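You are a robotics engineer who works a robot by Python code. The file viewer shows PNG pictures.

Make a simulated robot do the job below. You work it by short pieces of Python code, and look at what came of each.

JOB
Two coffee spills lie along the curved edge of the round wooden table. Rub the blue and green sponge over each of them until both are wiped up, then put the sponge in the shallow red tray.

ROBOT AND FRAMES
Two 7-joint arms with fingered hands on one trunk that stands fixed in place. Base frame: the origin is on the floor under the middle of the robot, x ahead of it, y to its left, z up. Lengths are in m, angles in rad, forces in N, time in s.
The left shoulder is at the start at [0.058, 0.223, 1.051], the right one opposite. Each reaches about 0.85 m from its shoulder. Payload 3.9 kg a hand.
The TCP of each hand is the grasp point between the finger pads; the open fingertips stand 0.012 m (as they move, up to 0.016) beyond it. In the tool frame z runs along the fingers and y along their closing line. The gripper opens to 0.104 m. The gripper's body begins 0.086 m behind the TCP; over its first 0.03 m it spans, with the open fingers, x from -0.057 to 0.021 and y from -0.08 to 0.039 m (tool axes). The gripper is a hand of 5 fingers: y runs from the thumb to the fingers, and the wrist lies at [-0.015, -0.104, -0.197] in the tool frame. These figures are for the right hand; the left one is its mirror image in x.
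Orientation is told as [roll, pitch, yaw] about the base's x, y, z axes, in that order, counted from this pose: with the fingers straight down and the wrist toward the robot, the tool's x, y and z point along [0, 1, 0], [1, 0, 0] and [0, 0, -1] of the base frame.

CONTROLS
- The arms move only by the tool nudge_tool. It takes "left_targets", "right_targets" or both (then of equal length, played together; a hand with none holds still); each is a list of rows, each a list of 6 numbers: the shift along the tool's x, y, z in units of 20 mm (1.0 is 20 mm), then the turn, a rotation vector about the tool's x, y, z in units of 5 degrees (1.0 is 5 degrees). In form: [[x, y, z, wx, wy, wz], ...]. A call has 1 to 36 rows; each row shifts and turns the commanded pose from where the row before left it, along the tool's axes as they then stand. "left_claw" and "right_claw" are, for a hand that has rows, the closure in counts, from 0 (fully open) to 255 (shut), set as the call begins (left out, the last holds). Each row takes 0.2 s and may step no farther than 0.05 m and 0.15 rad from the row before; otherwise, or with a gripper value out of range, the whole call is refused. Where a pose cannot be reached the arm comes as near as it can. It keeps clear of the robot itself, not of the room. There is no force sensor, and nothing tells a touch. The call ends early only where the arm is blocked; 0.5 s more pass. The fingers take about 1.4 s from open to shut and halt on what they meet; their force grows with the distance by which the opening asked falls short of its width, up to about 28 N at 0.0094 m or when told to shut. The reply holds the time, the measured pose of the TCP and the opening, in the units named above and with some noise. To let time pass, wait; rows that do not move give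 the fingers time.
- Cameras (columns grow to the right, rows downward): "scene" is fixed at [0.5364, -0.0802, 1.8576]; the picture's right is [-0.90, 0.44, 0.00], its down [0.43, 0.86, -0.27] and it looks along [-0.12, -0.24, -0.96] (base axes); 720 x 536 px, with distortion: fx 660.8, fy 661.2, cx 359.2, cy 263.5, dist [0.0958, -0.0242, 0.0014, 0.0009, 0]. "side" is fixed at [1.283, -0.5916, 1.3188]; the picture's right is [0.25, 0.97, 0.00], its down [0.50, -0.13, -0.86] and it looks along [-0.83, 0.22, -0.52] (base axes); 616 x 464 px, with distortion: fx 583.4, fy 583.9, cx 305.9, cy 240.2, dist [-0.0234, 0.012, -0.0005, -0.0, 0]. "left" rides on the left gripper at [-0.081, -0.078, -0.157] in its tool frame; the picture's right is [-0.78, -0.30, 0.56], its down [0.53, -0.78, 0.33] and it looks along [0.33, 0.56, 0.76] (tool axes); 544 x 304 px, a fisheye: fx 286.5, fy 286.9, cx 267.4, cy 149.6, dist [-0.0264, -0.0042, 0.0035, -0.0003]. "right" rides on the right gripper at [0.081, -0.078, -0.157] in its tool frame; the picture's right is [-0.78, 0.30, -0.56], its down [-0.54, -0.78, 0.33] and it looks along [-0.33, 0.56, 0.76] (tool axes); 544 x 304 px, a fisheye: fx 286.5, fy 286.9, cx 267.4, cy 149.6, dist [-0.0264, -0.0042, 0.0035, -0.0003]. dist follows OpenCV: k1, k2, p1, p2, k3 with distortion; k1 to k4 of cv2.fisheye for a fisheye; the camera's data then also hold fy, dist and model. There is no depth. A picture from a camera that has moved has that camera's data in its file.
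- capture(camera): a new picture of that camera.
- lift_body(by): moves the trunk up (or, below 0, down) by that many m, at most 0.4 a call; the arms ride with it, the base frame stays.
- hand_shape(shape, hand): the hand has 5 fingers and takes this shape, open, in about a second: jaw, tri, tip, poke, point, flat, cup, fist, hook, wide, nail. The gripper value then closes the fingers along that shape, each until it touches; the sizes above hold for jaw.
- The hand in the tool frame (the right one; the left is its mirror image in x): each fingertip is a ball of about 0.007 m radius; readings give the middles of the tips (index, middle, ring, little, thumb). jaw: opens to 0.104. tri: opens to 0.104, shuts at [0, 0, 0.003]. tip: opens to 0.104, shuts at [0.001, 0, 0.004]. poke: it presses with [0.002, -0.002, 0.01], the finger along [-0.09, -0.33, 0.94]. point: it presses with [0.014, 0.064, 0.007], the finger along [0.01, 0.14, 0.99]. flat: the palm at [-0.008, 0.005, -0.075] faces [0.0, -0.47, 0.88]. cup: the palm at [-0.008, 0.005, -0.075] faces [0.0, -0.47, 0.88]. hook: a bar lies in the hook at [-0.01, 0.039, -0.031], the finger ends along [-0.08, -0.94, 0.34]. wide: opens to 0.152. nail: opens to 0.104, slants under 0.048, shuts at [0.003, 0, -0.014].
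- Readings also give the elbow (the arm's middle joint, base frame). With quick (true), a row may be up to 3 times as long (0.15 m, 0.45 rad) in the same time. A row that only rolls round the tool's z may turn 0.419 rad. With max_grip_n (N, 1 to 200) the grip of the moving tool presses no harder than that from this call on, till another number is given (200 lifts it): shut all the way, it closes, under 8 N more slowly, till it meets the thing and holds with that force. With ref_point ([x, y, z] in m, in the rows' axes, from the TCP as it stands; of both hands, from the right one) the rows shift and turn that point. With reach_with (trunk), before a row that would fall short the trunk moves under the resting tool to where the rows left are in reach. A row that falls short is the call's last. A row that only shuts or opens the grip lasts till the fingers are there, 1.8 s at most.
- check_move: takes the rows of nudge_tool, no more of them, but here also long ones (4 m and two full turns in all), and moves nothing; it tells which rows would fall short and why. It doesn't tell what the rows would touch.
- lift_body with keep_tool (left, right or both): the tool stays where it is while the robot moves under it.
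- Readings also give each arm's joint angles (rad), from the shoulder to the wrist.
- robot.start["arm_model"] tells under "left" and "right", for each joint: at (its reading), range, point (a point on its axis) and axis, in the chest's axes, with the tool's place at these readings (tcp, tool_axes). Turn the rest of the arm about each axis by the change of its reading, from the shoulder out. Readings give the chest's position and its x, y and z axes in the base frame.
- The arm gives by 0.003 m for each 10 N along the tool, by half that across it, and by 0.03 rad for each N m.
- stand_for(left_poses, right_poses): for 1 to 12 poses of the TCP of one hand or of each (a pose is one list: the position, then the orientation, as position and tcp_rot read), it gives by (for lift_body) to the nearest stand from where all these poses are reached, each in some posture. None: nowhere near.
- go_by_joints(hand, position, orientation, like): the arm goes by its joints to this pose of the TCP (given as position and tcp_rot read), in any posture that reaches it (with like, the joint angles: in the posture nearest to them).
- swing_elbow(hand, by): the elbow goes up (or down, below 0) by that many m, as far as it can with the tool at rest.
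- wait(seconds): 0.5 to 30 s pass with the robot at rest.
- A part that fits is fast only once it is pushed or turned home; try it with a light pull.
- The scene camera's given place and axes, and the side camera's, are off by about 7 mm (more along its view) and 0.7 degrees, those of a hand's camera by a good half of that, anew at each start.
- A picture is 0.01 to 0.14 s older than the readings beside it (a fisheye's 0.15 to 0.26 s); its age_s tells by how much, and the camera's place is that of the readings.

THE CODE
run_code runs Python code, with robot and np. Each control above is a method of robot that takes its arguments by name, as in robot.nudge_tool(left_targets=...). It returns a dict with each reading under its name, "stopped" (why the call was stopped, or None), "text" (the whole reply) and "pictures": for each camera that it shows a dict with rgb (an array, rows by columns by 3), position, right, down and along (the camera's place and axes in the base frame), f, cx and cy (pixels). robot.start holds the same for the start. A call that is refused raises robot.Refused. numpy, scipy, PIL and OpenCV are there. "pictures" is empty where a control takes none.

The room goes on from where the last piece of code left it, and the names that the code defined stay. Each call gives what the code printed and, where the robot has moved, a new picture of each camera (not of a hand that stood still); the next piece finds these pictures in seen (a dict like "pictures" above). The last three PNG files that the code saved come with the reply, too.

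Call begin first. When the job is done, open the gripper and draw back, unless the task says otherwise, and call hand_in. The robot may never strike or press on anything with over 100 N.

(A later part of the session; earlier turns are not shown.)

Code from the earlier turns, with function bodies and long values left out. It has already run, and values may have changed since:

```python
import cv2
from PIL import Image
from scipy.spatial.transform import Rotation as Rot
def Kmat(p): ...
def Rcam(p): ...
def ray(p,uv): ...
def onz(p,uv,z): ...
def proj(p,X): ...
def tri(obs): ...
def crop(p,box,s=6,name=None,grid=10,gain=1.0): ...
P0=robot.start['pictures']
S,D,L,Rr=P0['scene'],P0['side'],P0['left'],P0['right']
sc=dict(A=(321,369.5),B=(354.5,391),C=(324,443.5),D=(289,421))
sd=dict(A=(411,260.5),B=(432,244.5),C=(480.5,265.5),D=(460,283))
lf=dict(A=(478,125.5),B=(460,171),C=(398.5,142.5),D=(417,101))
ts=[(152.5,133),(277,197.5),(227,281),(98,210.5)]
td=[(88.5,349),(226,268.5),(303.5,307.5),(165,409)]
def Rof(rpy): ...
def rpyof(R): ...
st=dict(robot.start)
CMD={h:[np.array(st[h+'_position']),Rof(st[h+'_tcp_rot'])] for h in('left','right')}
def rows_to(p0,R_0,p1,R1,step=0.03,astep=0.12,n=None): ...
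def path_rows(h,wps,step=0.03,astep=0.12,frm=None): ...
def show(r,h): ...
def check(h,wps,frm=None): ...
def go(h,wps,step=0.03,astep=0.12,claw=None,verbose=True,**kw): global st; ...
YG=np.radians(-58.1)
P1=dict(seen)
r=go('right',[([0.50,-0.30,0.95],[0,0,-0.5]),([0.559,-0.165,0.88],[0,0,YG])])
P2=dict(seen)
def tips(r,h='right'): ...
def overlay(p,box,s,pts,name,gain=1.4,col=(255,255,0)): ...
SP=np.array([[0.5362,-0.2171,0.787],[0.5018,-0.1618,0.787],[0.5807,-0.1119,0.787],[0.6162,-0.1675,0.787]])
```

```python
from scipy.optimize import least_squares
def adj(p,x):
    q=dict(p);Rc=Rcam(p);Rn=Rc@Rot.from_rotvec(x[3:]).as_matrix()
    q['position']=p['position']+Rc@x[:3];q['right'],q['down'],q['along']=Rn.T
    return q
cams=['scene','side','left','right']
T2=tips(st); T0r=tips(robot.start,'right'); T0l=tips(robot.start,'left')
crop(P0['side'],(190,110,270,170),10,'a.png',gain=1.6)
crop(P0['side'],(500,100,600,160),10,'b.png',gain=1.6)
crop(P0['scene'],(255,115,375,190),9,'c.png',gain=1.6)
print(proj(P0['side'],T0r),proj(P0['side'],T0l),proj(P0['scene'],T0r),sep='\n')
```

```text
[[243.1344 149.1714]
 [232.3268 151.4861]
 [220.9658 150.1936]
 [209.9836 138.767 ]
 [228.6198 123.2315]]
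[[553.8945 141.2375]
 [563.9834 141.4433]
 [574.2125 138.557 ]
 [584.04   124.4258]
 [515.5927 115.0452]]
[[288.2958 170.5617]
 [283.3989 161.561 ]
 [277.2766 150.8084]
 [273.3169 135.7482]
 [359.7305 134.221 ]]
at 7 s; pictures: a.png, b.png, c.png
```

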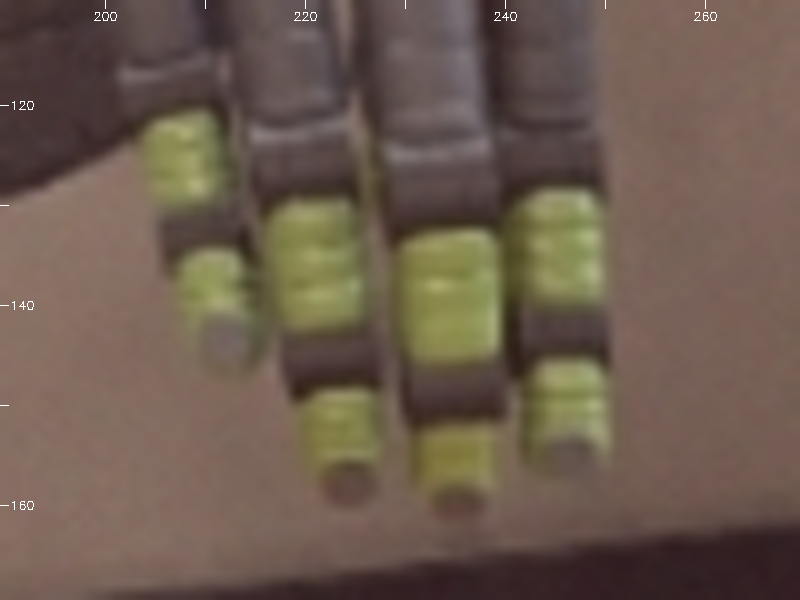

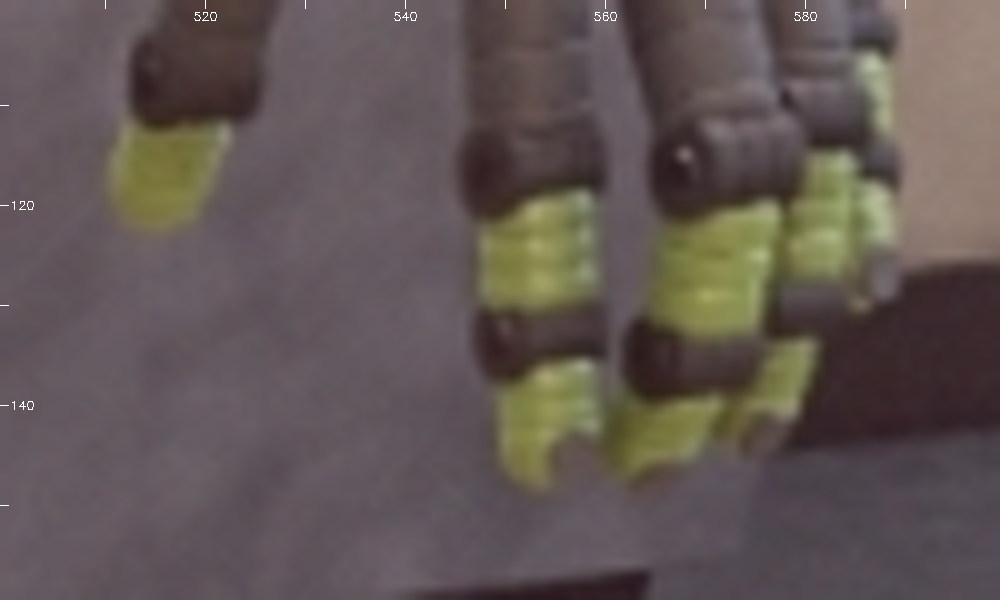

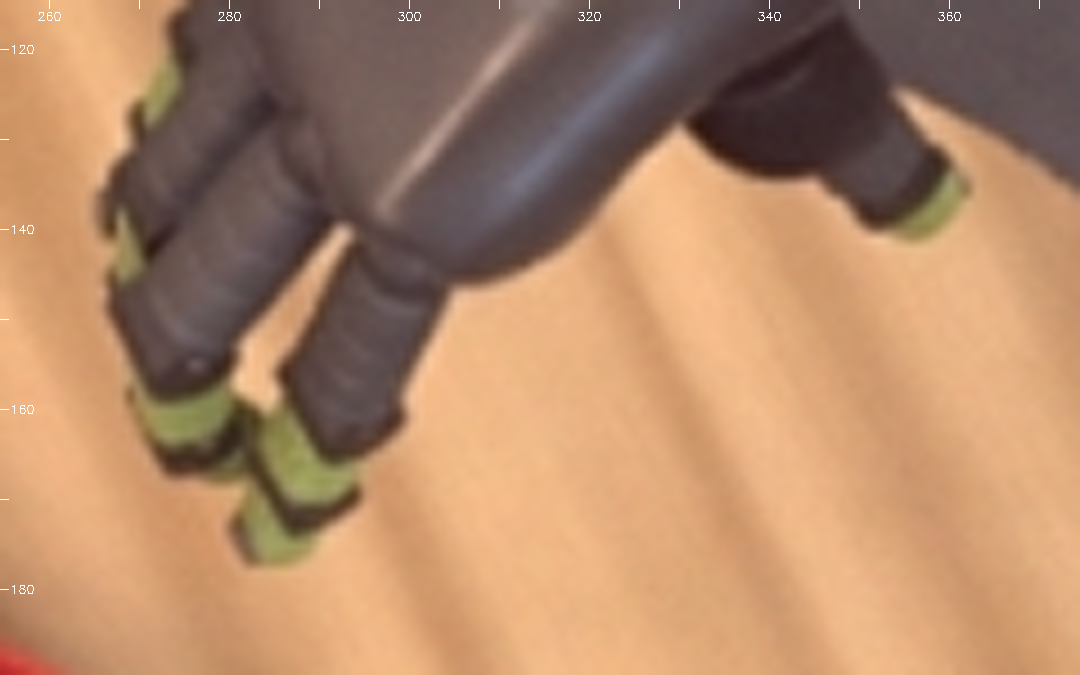

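```python
obs=[]
for k in 'ABCD':
    obs+= [(k,'scene',S,sc[k]),(k,'side',D,sd[k]),(k,'left',L,lf[k])]
R2=P2['right']
obs+=[('D','right',R2,(189,168)),('A','right',R2,(267,214)),('C','right',R2,(159.5,229))]
obs+=[('A','right',Rr,(80,48)),('B','right',Rr,(41,46.5)),('C','right',Rr,(56,1)),('D','right',Rr,(91.5,3.5))]
for i,(a,b) in enumerate(zip(ts,td)): obs+=[('T%d'%i,'scene',S,a),('T%d'%i,'side',D,b)]
obs+=[('s2tip','scene',P1['scene'],(434.5,399.5)),('s2tip','side',D,(437.5,225.3)),('s2tip','left',L,(452,279.5))]
obs+=[('s1tip','scene',S,(442.3,261.5)),('s1tip','side',D,(320,209.5)),('s1tip','right',Rr,(14,246))][:0]
known=[('side',D,T0r[0],(246,153)),('side',D,T0r[1],(235,156.5)),('side',D,T0r[2],(223.5,155.5)),('side',D,T0l[0],(554,144)),('side',D,T0l[4],(515,117.5)),
('side',D,T2[0],(437.5,230.5)),('side',D,T2[4],(473,203)),('scene',S,T0r[0],(286,173)),('scene',S,T0r[4],(356.5,136)),
('right',R2,T2[0],(281,134.5)),('right',R2,T2[1],(296.5,146.5)),('right',R2,T2[2],(314.5,154.5)),('right',R2,T2[4],(235,288))]
names=sorted({o[0] for o in obs})
X0=np.array([tri([(o[2],o[3]) for o in obs if o[0]==n])[0] for n in names])
def res(x):
    cx={c:x[6*i:6*i+6] for i,c in enumerate(cams)};X=dict(zip(names,x[24:].reshape(-1,3)))
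    out=[]
    for n,c,p,uv in obs: out+=list((proj(adj(p,cx[c]),X[n])[0]-uv)/0.8)
    for c,p,Xk,uv in known: out+=list((proj(adj(p,cx[c]),Xk)[0]-uv)/(1.5 if c!='right' else 2))
    for c in cams:
        k=1 if c in('scene','side') else .55
        out+=list(cx[c][:3]/(np.array([.004,.004,.007])*k))+list(cx[c][3:]/(.007*k))
    zs=[X[k][2] for k in 'ABCD'];out+=list((zs-np.mean(zs))/.0005)
    zs=[X['T%d'%k][2] for k in range(4)];out+=list((zs-np.mean(zs))/.0005)
    return np.array(out)
sol=least_squares(res,np.r_[np.zeros(24),X0.ravel()],x_scale=0.005)
CX={c:sol.x[6*i:6*i+6] for i,c in enumerate(cams)};XX=dict(zip(names,sol.x[24:].reshape(-1,3)))
print(CX);print(XX);print(np.sqrt((sol.fun**2).mean()))
cov=np.linalg.inv(sol.jac.T@sol.jac);print(np.sqrt(np.diag(cov))[24:].reshape(-1,3))
def cam(name,src=None): return adj((src or seen)[name],CX[name])
SP=np.array([XX[k] for k in 'ABCD']);print('c',SP.mean(0))
lg=(SP[3]-SP[0]+SP[2]-SP[1])/2;sh=(SP[1]-SP[0]+SP[2]-SP[3])/2
print(np.linalg.norm(lg),np.degrees(np.arctan2(lg[1],lg[0])),np.linalg.norm(sh),np.degrees(np.arctan2(sh[1],sh[0])))
# thickness from the side view: near bottom corner
for h in(.028,.030,.032,.034): print(h,proj(cam('side',P0),SP-[0,0,h]).ravel())
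```

```text
{'scene': array([ 0.0015, -0.0011, -0.0145, -0.0015,  0.0028,  0.0015]), 'side': array([-0.002 , -0.0032, -0.0042,  0.0031, -0.0017,  0.006 ]), 'left': array([ 0.0031, -0.0008, -0.0018, -0.0007,  0.0027, -0.0029]), 'right': array([-0.0002, -0.0018,  0.0017, -0.0006, -0.0025, -0.0015])}
{'A': array([ 0.5335, -0.2176,  0.7912]), 'B': array([ 0.4989, -0.1625,  0.7911]), 'C': array([ 0.5781, -0.112 ,  0.7912]), 'D': array([ 0.6134, -0.1673,  0.7912]), 'T0': array([ 0.6198, -0.7306,  0.7883]), 'T1': array([ 0.4726, -0.5205,  0.7884]), 'T2': array([ 0.6096, -0.4224,  0.7885]), 'T3': array([ 0.7574, -0.6349,  0.7883]), 's2tip': array([ 0.3859, -0.0929,  0.7594])}
0.5322485902738041
[[0.0009 0.0009 0.0011]
 [0.001  0.001  0.0012]
 [0.0008 0.0009 0.0012]
 [0.0008 0.0009 0.0012]
 [0.0021 0.0018 0.0019]
 [0.0019 0.0014 0.0018]
 [0.0016 0.0013 0.0018]
 [0.0018 0.0016 0.0019]
 [0.0015 0.0012 0.0025]]
c [ 0.556  -0.1648  0.7912]
0.09411267553217709 32.33839656514992 0.06534727903682322 122.37518568915031
0.028 [409.1469 274.0684 430.1309 258.8671 477.9767 279.082  458.0111 296.4148]
0.03 [409.0468 275.0406 430.014  259.816  477.803  280.0618 457.8512 297.4188]
0.032 [408.9468 276.0107 429.8974 260.7631 477.6296 281.0395 457.6916 298.4205]
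0.034 [408.8471 276.9789 429.7811 261.7083 477.4565 282.0152 457.5323 299.42  ]
at 7 s; pictures: none, as the robot has not moved
```

```python
ZT=0.760
YG=np.radians(-57.65)
G=np.array([0.5595,-0.1625,0.782])
r=go('right',[(G+[0,-0.002,0.03],[0,0,YG])],step=0.015)
r=robot.wait(seconds=0.5);st=r;show(r,'right')
```

```text
t 8.4 stop None right [0.5584, -0.1632, 0.8139] [0.003, 0.003, -1.005] w 0.1038 elb [0.354, -0.3541, 1.0603] q [1.761, 0.468, -1.747, 1.656, 1.058, -1.784, 2.178]
   err [-0.0011  0.0013  0.0019] rot err [ 0.0041 -0.0009  0.0012]
t 8.9 stop None right [0.5583, -0.1631, 0.8142] [0.003, 0.003, -1.005] w 0.1038 elb [0.354, -0.3541, 1.0603] q [1.761, 0.468, -1.745, 1.656, 1.058, -1.784, 2.178]
at 9 s; pictures: scene, right, side
```

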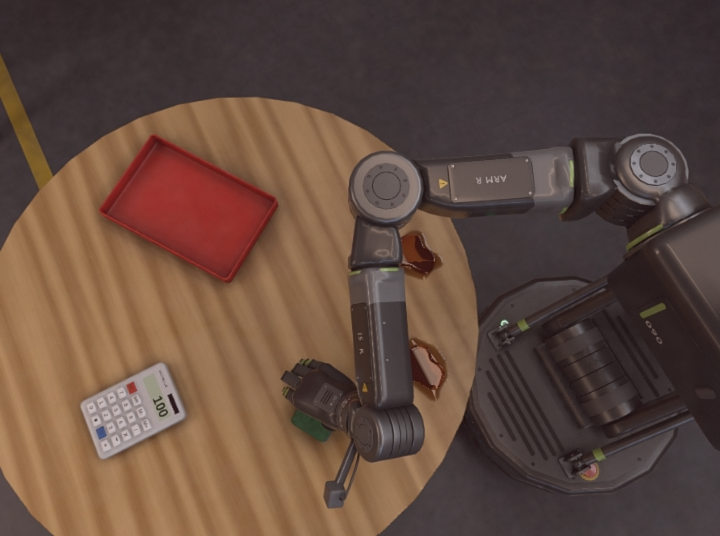

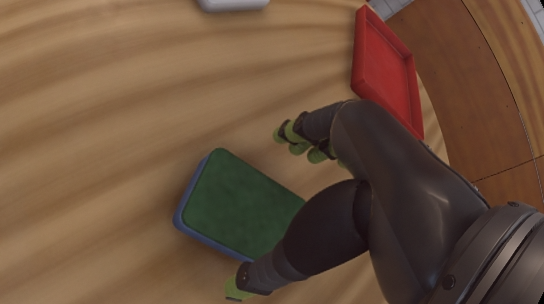

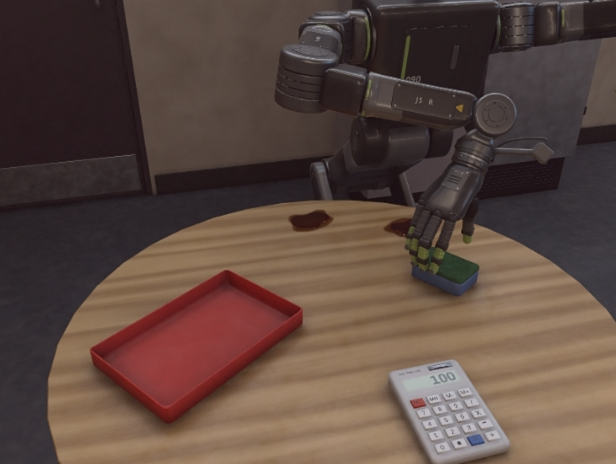

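```python
r=go('right',[(G+[0.001,-0.001,-0.002],[0,0,YG])],step=0.008)
pr=robot.capture(camera='right')['pictures']['right'];ps=robot.capture(camera='side')['pictures']['side']
BOX=np.r_[SP,SP-[0,0,0.031]]
overlay(adj(pr,CX['right']),(160,100,380,304),5,np.r_[BOX,tips(st)],'a.png')
overlay(adj(ps,CX['side']),(380,190,510,310),7,np.r_[BOX,tips(st)],'b.png')
```

```text
t 10.3 stop None right [0.558, -0.162, 0.783] [0.001, 0.003, -1.005] w 0.1038 elb [0.3581, -0.3475, 1.0481] q [1.719, 0.452, -1.784, 1.635, 1.025, -1.738, 2.208]
   err [-0.0025  0.0015  0.003 ] rot err [0.0031 0.0008 0.0012]
at 10 s; pictures: scene, right, side, a.png, b.png
```

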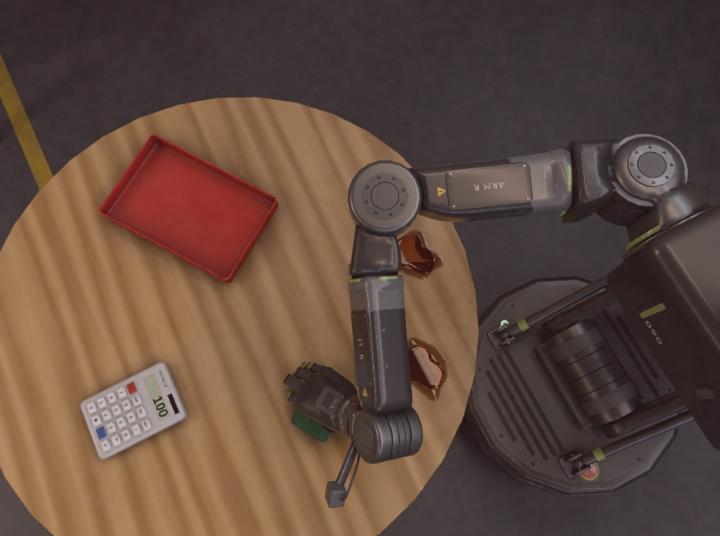

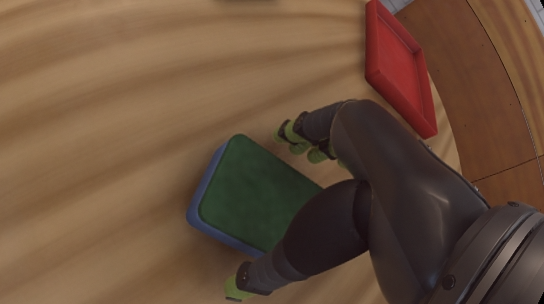

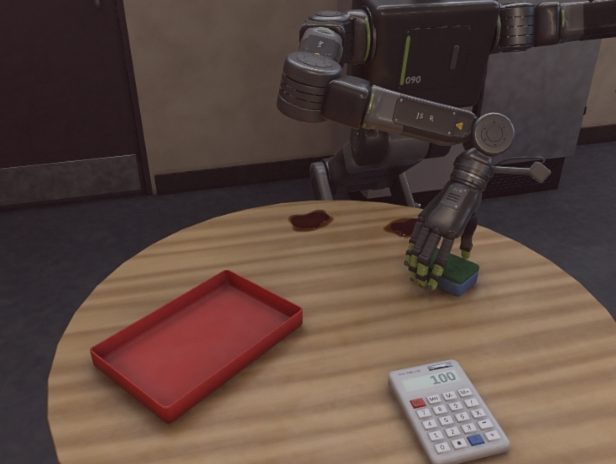

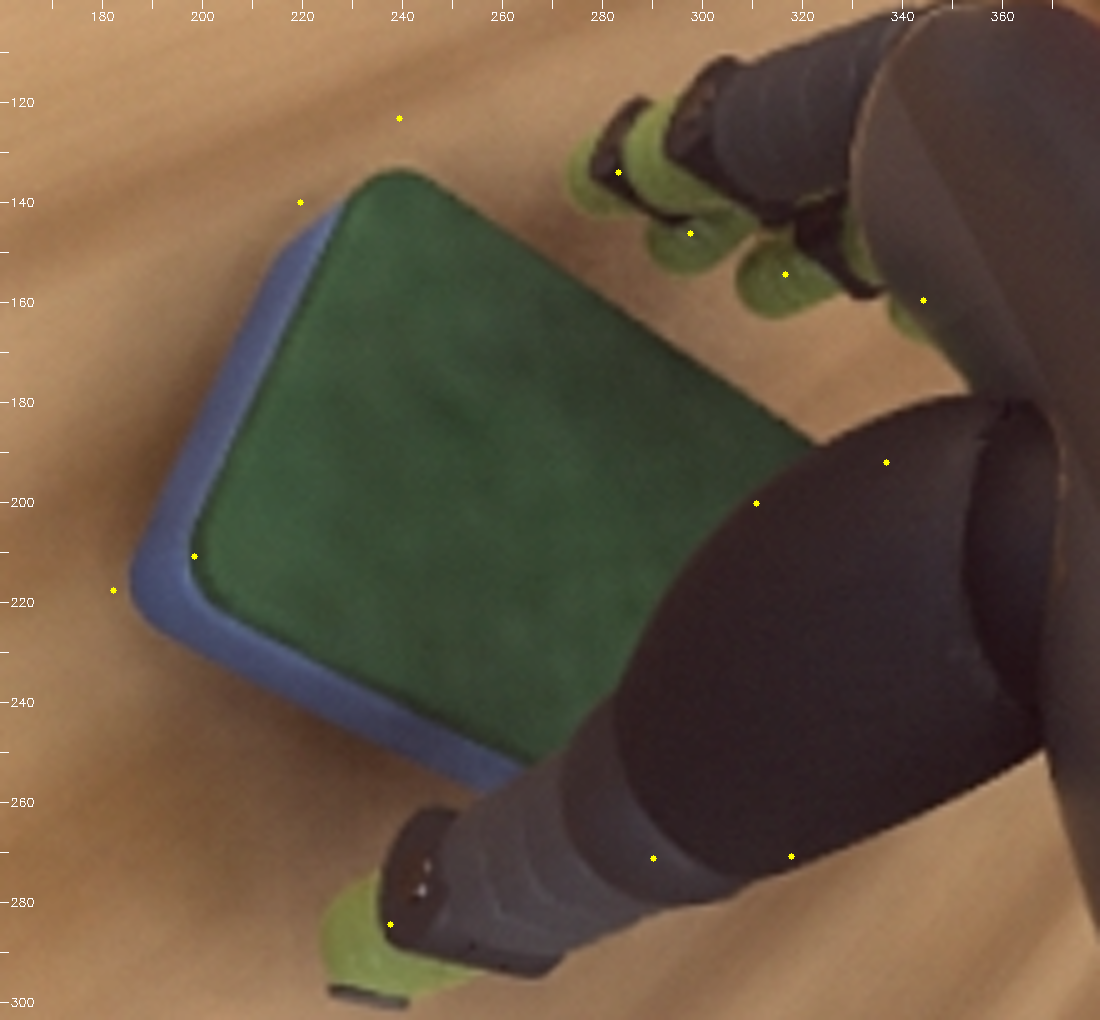

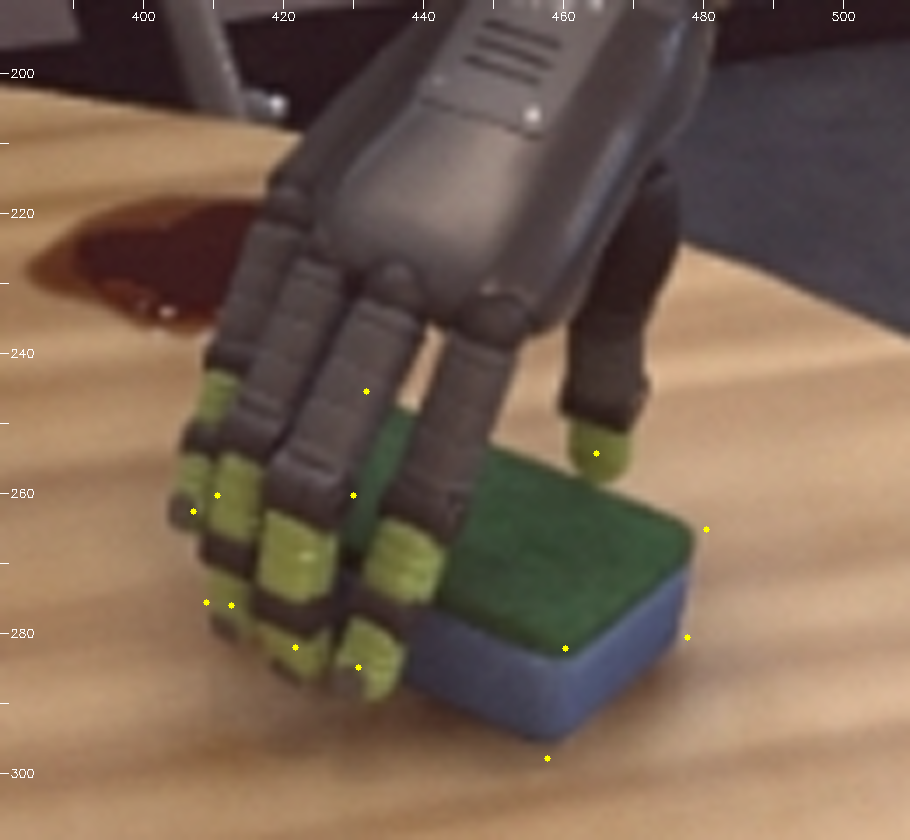

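```python
r=go('right',[(CMD['right'][0]+[0,0,-0.0025],None)])
r=robot.nudge_tool(right_targets=[[0]*6],right_claw=255,max_grip_n=20);st=r
r=robot.wait(seconds=0.7);st=r
print(r['text'])
pr=robot.capture(camera='right')['pictures']['right'];ps=robot.capture(camera='side')['pictures']['side']
overlay(adj(pr,CX['right']),(160,100,380,304),5,np.r_[BOX,tips(st)],'a.png')
overlay(adj(ps,CX['side']),(380,190,510,310),7,np.r_[BOX,tips(st)],'b.png')
```

```text
t 10.7 stop None right [0.559, -0.1617, 0.7803] [0.001, 0.003, -1.005] w 0.1038 elb [0.3615, -0.348, 1.0442] q [1.712, 0.452, -1.785, 1.632, 1.018, -1.733, 2.21]
   err [-0.0015  0.0018  0.0028] rot err [0.0031 0.0008 0.0012]
t: 13.6
left_position: [0.4485, 0.2516, 1.0023]
left_tcp_rot: [-0.001, 0.002, 0.002]
left_width: 0.1037
left_shape: jaw
left_fingertips: [[-0.0056, 0.0575, 0.0031], [0.0114, 0.0593, 0.0044], [0.0284, 0.0599, 0.0011], [0.0437, 0.0556, -0.0188], [0.0005, -0.0595, 0.0013]]
left_joint angles: [2.009, 1.152, -1.347, 2.192, 1.382, -1.564, 1.026]
left_elbow: [0.1996, 0.5155, 1.1008]
right_position: [0.5591, -0.1617, 0.7806]
right_tcp_rot: [0.003, 0.003, -1.005]
right_width: 0.0452
right_shape: jaw
right_fingertips: [[0.0051, 0.0209, 0.0039], [-0.0112, 0.0202, 0.0045], [-0.0278, 0.0196, -0.0002], [-0.0418, 0.0208, -0.012], [0.0013, -0.0436, 0.003]]
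right_joint angles: [1.714, 0.452, -1.785, 1.632, 1.019, -1.733, 2.21]
right_elbow: [0.3587, -0.3491, 1.0449]
trunk travel left (down, up): [-0.18, 0.212]
chest position: [0.0184, 0.0008, 1.0613]
chest axes: [[0.9868, -0.0001, -0.1621], [0.0, 1.0, -0.0009], [0.1621, 0.0009, 0.9868]]
at 15 s; pictures: scene, right, side, a.png, b.png
```

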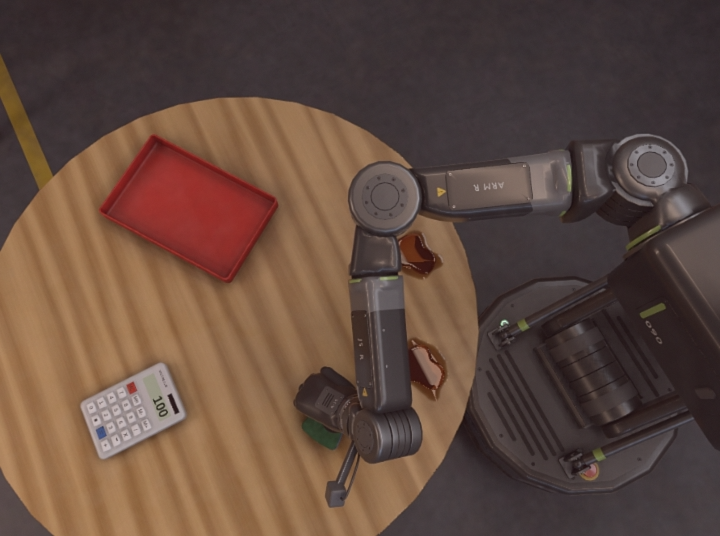

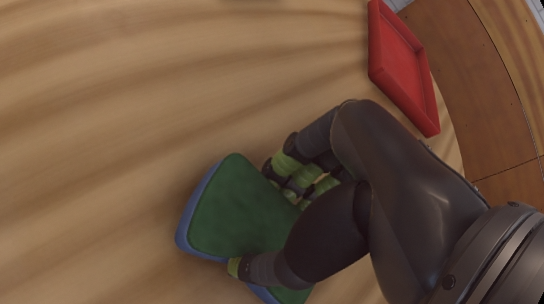

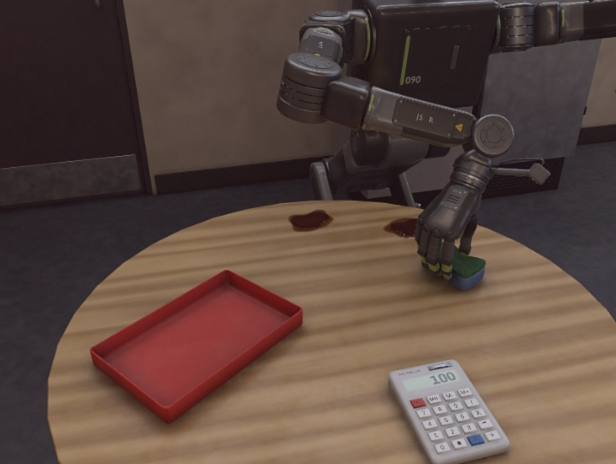

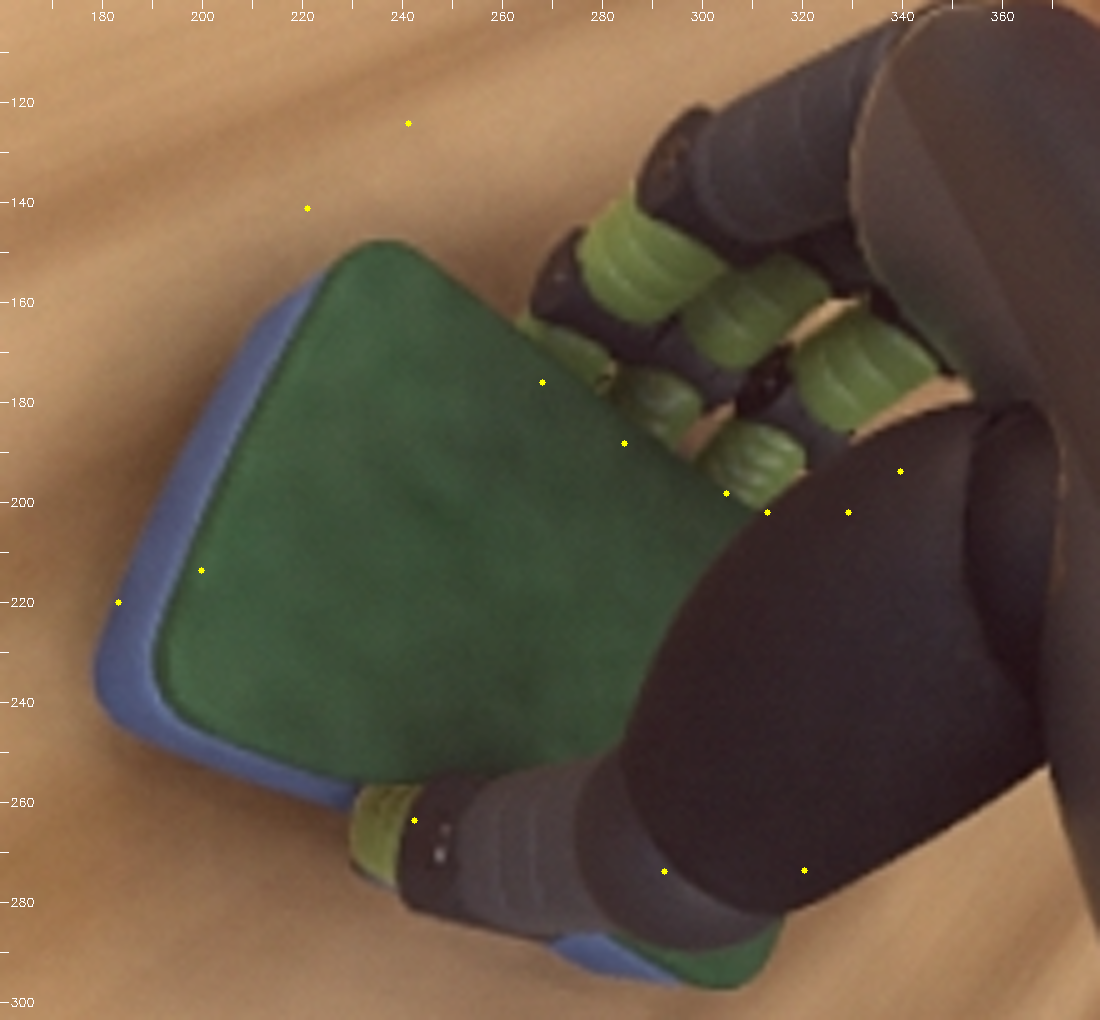

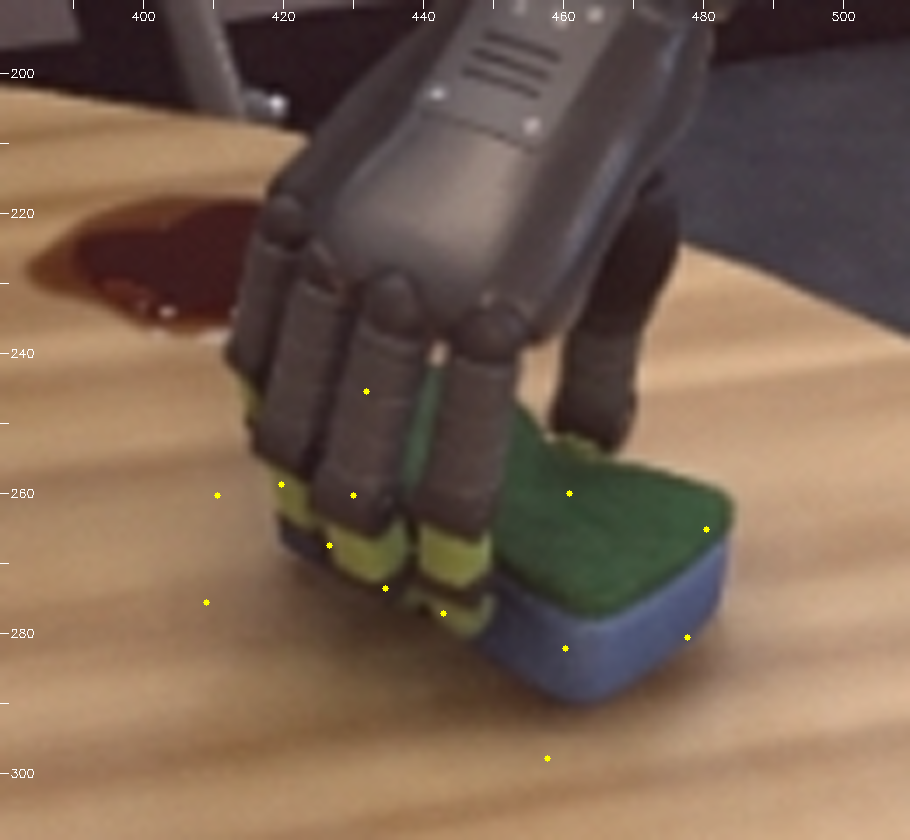

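```python
ZG=0.7805
r=go('right',[(CMD['right'][0]+[0,0,0.06],None)],step=0.012)
print(st['right_fingertips'])
def topview(p,x0=0.2,x1=0.52,y0=-0.45,y1=-0.02,z=0.759,s=2000):
    xs=np.arange(x1,x0,-1/s);ys=np.arange(y1,y0,-1/s)
    Xg,Yg=np.meshgrid(xs,ys,indexing='ij')
    uv=proj(p,np.c_[Xg.ravel(),Yg.ravel(),np.full(Xg.size,z)]).reshape(*Xg.shape,2).astype(np.float32)
    im=cv2.remap(p['rgb'],uv[...,0],uv[...,1],cv2.INTER_CUBIC)
    return im,xs,ys
def annot(im,xs,ys,gain=1.3):
    im=np.ascontiguousarray(np.clip(im*float(gain),0,255).astype(np.uint8))
    for x in np.arange(0.1,0.9,0.05):
        if xs[-1]<x<xs[0]:
            i=int(np.argmin(abs(xs-x)));cv2.line(im,(0,i),(15,i),(255,255,255),1);cv2.putText(im,'%.2f'%x,(17,i+4),0,.4,(255,255,255),1)
            for y in np.arange(-0.9,0.3,0.05):
                if ys[-1]<y<ys[0]: cv2.circle(im,(int(np.argmin(abs(ys-y))),i),1,(255,255,255),-1)
    for y in np.arange(-0.9,0.3,0.05):
        if ys[-1]<y<ys[0]:
            j=int(np.argmin(abs(ys-y)));cv2.line(im,(j,0),(j,15),(255,255,255),1);cv2.putText(im,'%.2f'%y,(j-18,28),0,.4,(255,255,255),1)
    return im
Image.fromarray(annot(*topview(cam('scene',P1)))).save('c.png')
pr=robot.capture(camera='right')['pictures']['right'];ps=robot.capture(camera='side')['pictures']['side']
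overlay(adj(pr,CX['right']),(160,100,380,304),5,tips(st),'a.png')
overlay(adj(ps,CX['side']),(380,170,510,310),7,tips(st),'b.png')
```

```text
t 17.1 stop None right [0.5588, -0.1618, 0.8395] [0.003, 0.002, -1.006] w 0.0029 elb [0.3537, -0.3536, 1.0764] q [1.813, 0.468, -1.731, 1.662, 1.1, -1.81, 2.159]
   err [-0.0017  0.0017  0.002 ] rot err [ 0.0033 -0.0015  0.0002]
[[0.0044, -0.0004, 0.0028], [-0.0123, -0.0012, 0.0036], [-0.0282, 0.0024, 0.0009], [-0.0431, 0.0018, -0.0127], [0.0043, -0.0309, 0.0026]]
at 17 s; pictures: scene, right, side, c.png, a.png, b.png
```

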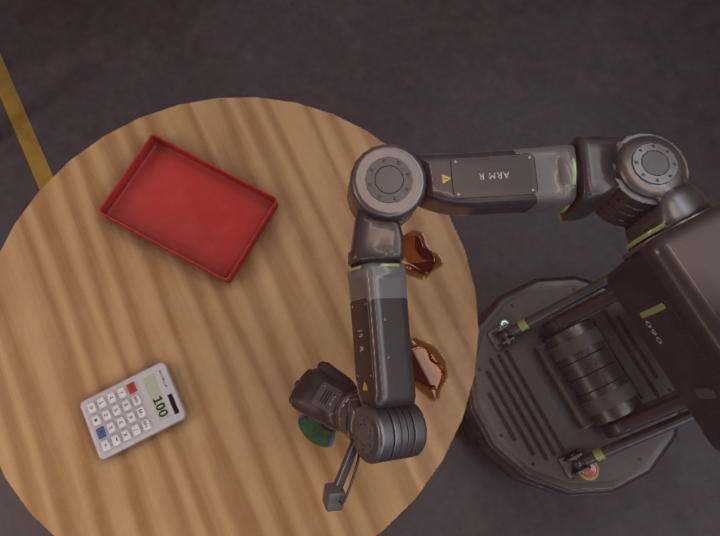

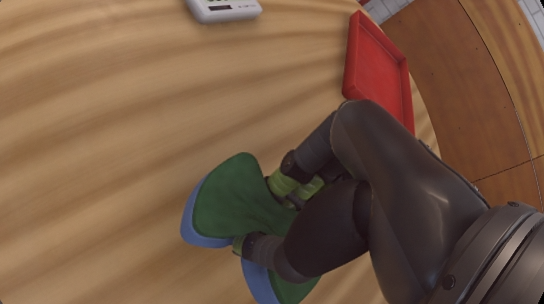

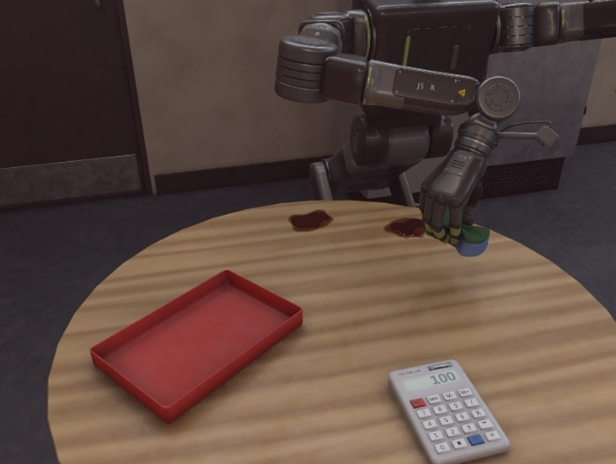

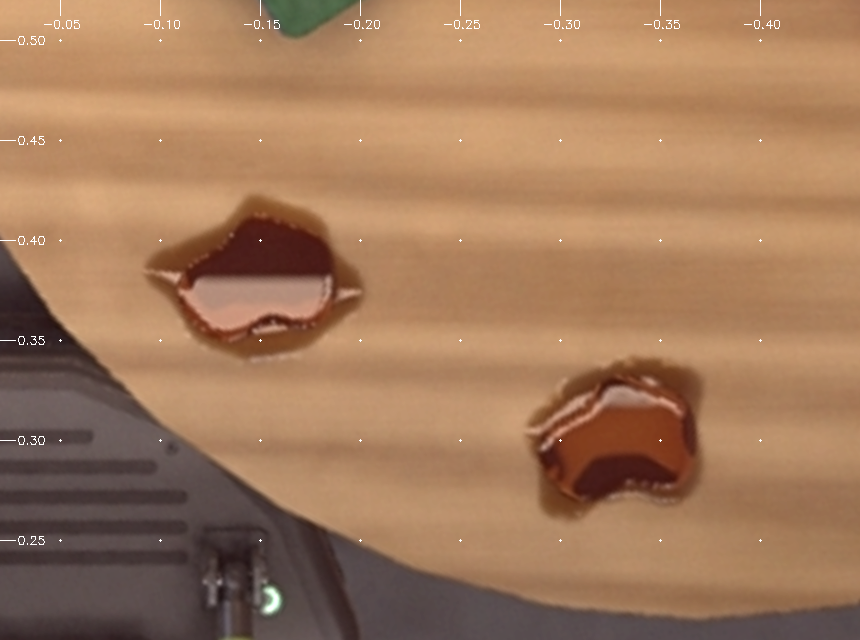

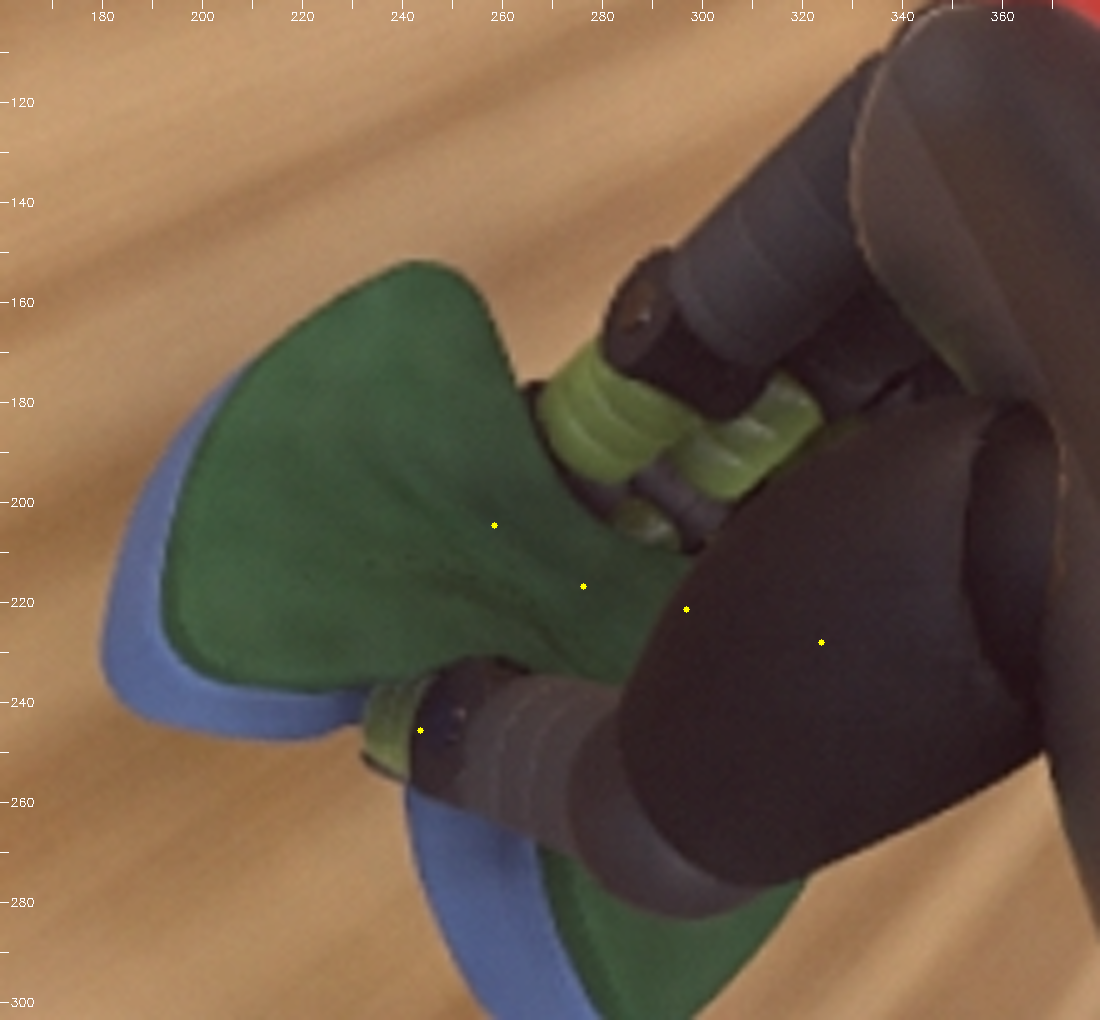

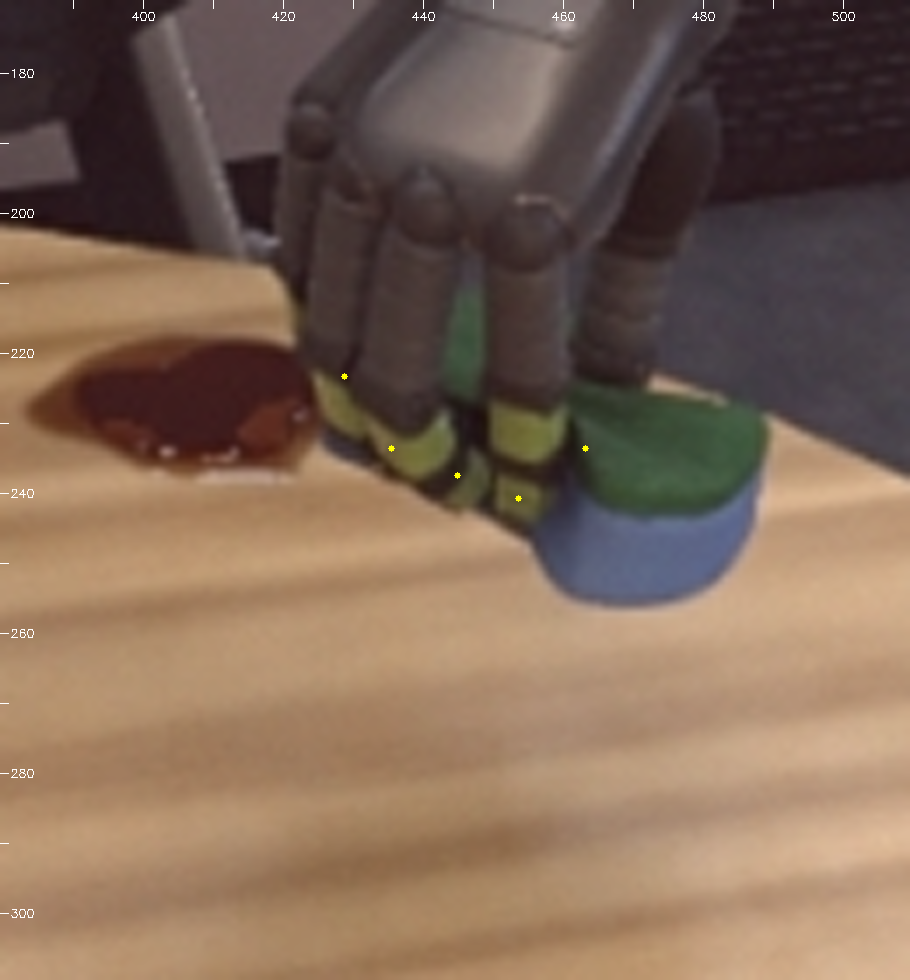

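```python
r=go('right',[(CMD['right'][0]+[0,0,-0.059],None)],step=0.012)
r=robot.nudge_tool(right_targets=[[0]*6]*2,right_claw=150);st=r
for i in range(3):
    r=robot.wait(seconds=0.8);st=r;print(r['right_position'],r['right_width'],r['right_fingertips'])
pr=robot.capture(camera='right')['pictures']['right'];ps=robot.capture(camera='side')['pictures']['side']
overlay(adj(pr,CX['right']),(160,100,380,304),5,tips(st),'a.png')
overlay(adj(ps,CX['side']),(380,190,510,310),7,tips(st),'b.png')
```

```text
t 18.5 stop None right [0.5585, -0.161, 0.7815] [0.005, 0.004, -1.007] w 0.0029 elb [0.3571, -0.3504, 1.0502] q [1.723, 0.45, -1.791, 1.634, 1.026, -1.731, 2.211]
   err [-0.002   0.0025  0.003 ] rot err [ 0.0061 -0.0021 -0.0008]
[0.5587, -0.1618, 0.7808] 0.0408 [[0.0058, 0.0307, 0.0036], [-0.0108, 0.0294, 0.0039], [-0.0281, 0.0261, 0.0013], [-0.0437, 0.0254, -0.013], [0.0017, -0.0285, 0.0044]]
[0.5587, -0.1618, 0.7808] 0.0411 [[0.0058, 0.0307, 0.0036], [-0.0109, 0.0305, 0.0042], [-0.0281, 0.0261, 0.0013], [-0.0437, 0.0254, -0.013], [0.0013, -0.0303, 0.0044]]
[0.5587, -0.1618, 0.7808] 0.0411 [[0.0058, 0.0307, 0.0036], [-0.0109, 0.0305, 0.0042], [-0.0281, 0.0261, 0.0013], [-0.0437, 0.0254, -0.013], [0.0013, -0.0303, 0.0044]]
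at 23 s; pictures: scene, right, side, a.png, b.png
```

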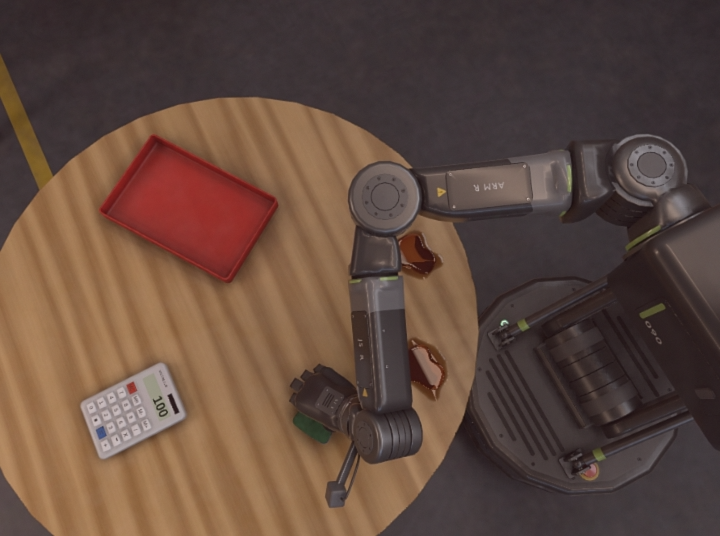

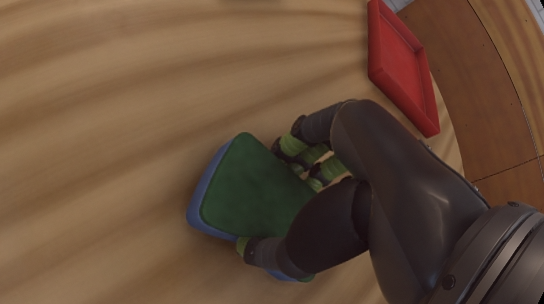

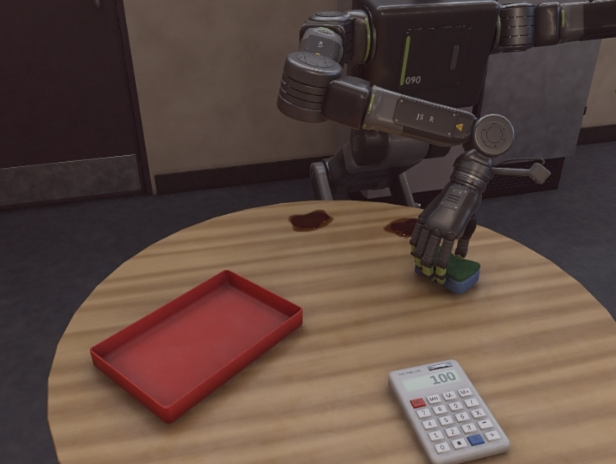

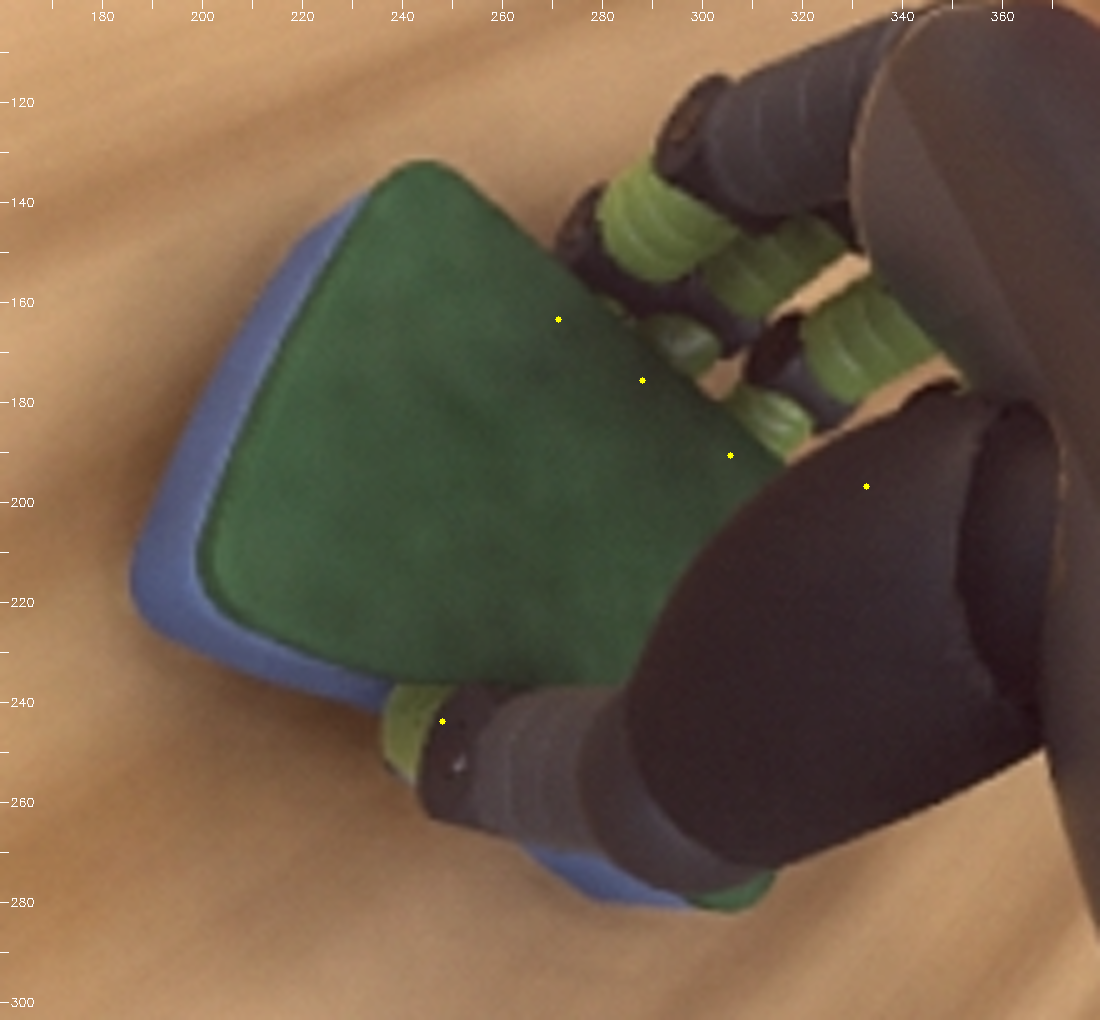

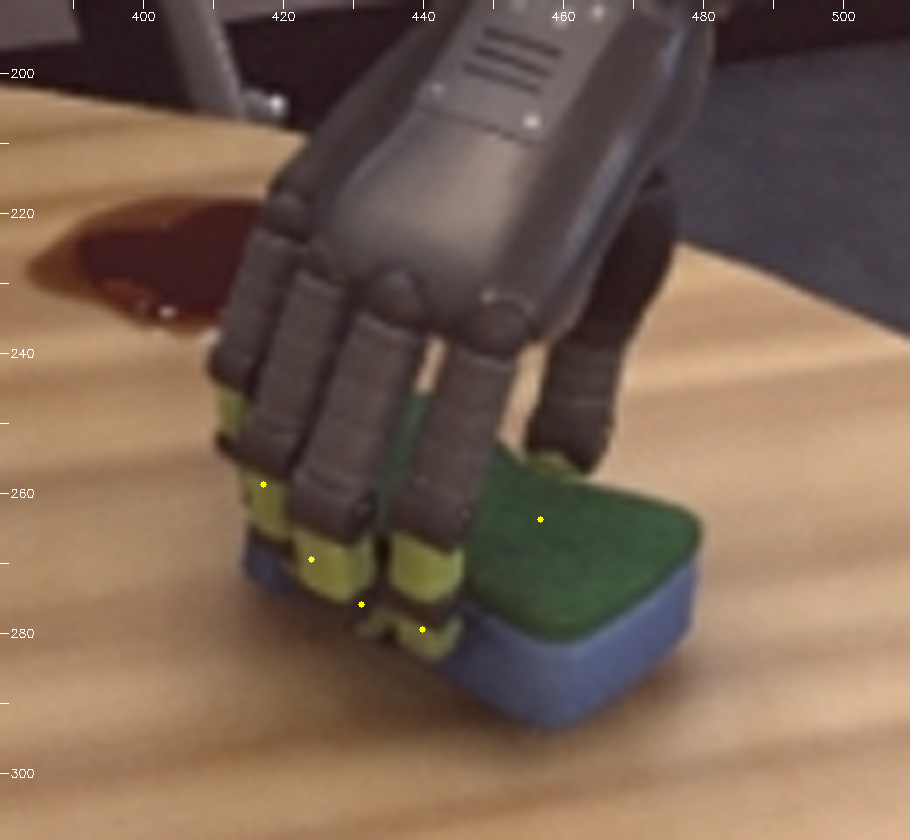

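```python
r=go('right',[(CMD['right'][0]+[0,0,0.06],None)],step=0.012)
print(st['right_fingertips'])
for yaw in(-20,0,20):
    y=np.radians(yaw);print('yaw',yaw)
    check('right',[([0.45,-0.2,0.84],[0,0,y]),([0.44,-0.08,0.777],None),([0.34,-0.09,0.777],None),([0.33,-0.22,0.777],None),([0.26,-0.26,0.777],None),([0.26,-0.40,0.777],None),([0.36,-0.40,0.777],None)])
```

```text
t 24.3 stop None right [0.5593, -0.1616, 0.8409] [0.003, 0.004, -1.007] w 0.0413 elb [0.3593, -0.3542, 1.0795] q [1.81, 0.468, -1.733, 1.66, 1.1, -1.81, 2.159]
   err [-0.0012  0.0019  0.0024] rot err [ 0.005  -0.0004 -0.0008]
[[0.0058, 0.0307, 0.0036], [-0.0109, 0.0305, 0.0042], [-0.0281, 0.0261, 0.0013], [-0.0437, 0.0254, -0.013], [0.0013, -0.0303, 0.0044]]
yaw -20
right hand would fall short: row 4, 5, 6, 7 (row 4: joint 4 at its end (1 is at the shoulder); short by 0.105 m and 0.0 rad; another posture of the arm reaches the last pose; with reach_with the robot looks for a place from which the rows are in reach)
right fingertips at the last pose, as now bent (base frame): [[0.389, -0.403, 0.775], [0.384, -0.419, 0.775], [0.374, -0.434, 0.778], [0.369, -0.448, 0.792], [0.331, -0.388, 0.775]]
yaw 0
right hand would fall short: row 4, 5, 6, 7, 8 (row 4: joint 4 at its end (1 is at the shoulder); short by 0.007 m and 0.0 rad; another posture of the arm reaches the last pose; with reach_with the robot looks for a place from which the rows are in reach)
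right fingertips at the last pose, as now bent (base frame): [[0.389, -0.393, 0.775], [0.389, -0.41, 0.775], [0.385, -0.427, 0.778], [0.385, -0.442, 0.792], [0.329, -0.398, 0.775]]
yaw 20
right hand would fall short: row 4, 5, 6, 7, 8 (row 4: joint 4 at its end (1 is at the shoulder); short by 0.015 m and 0.0 rad; another posture of the arm reaches the last pose; with reach_with the robot looks for a place from which the rows are in reach)
right fingertips at the last pose, as now bent (base frame): [[0.385, -0.383, 0.775], [0.391, -0.399, 0.775], [0.393, -0.416, 0.778], [0.398, -0.43, 0.792], [0.331, -0.408, 0.775]]
at 24 s; pictures: scene, right, side
```

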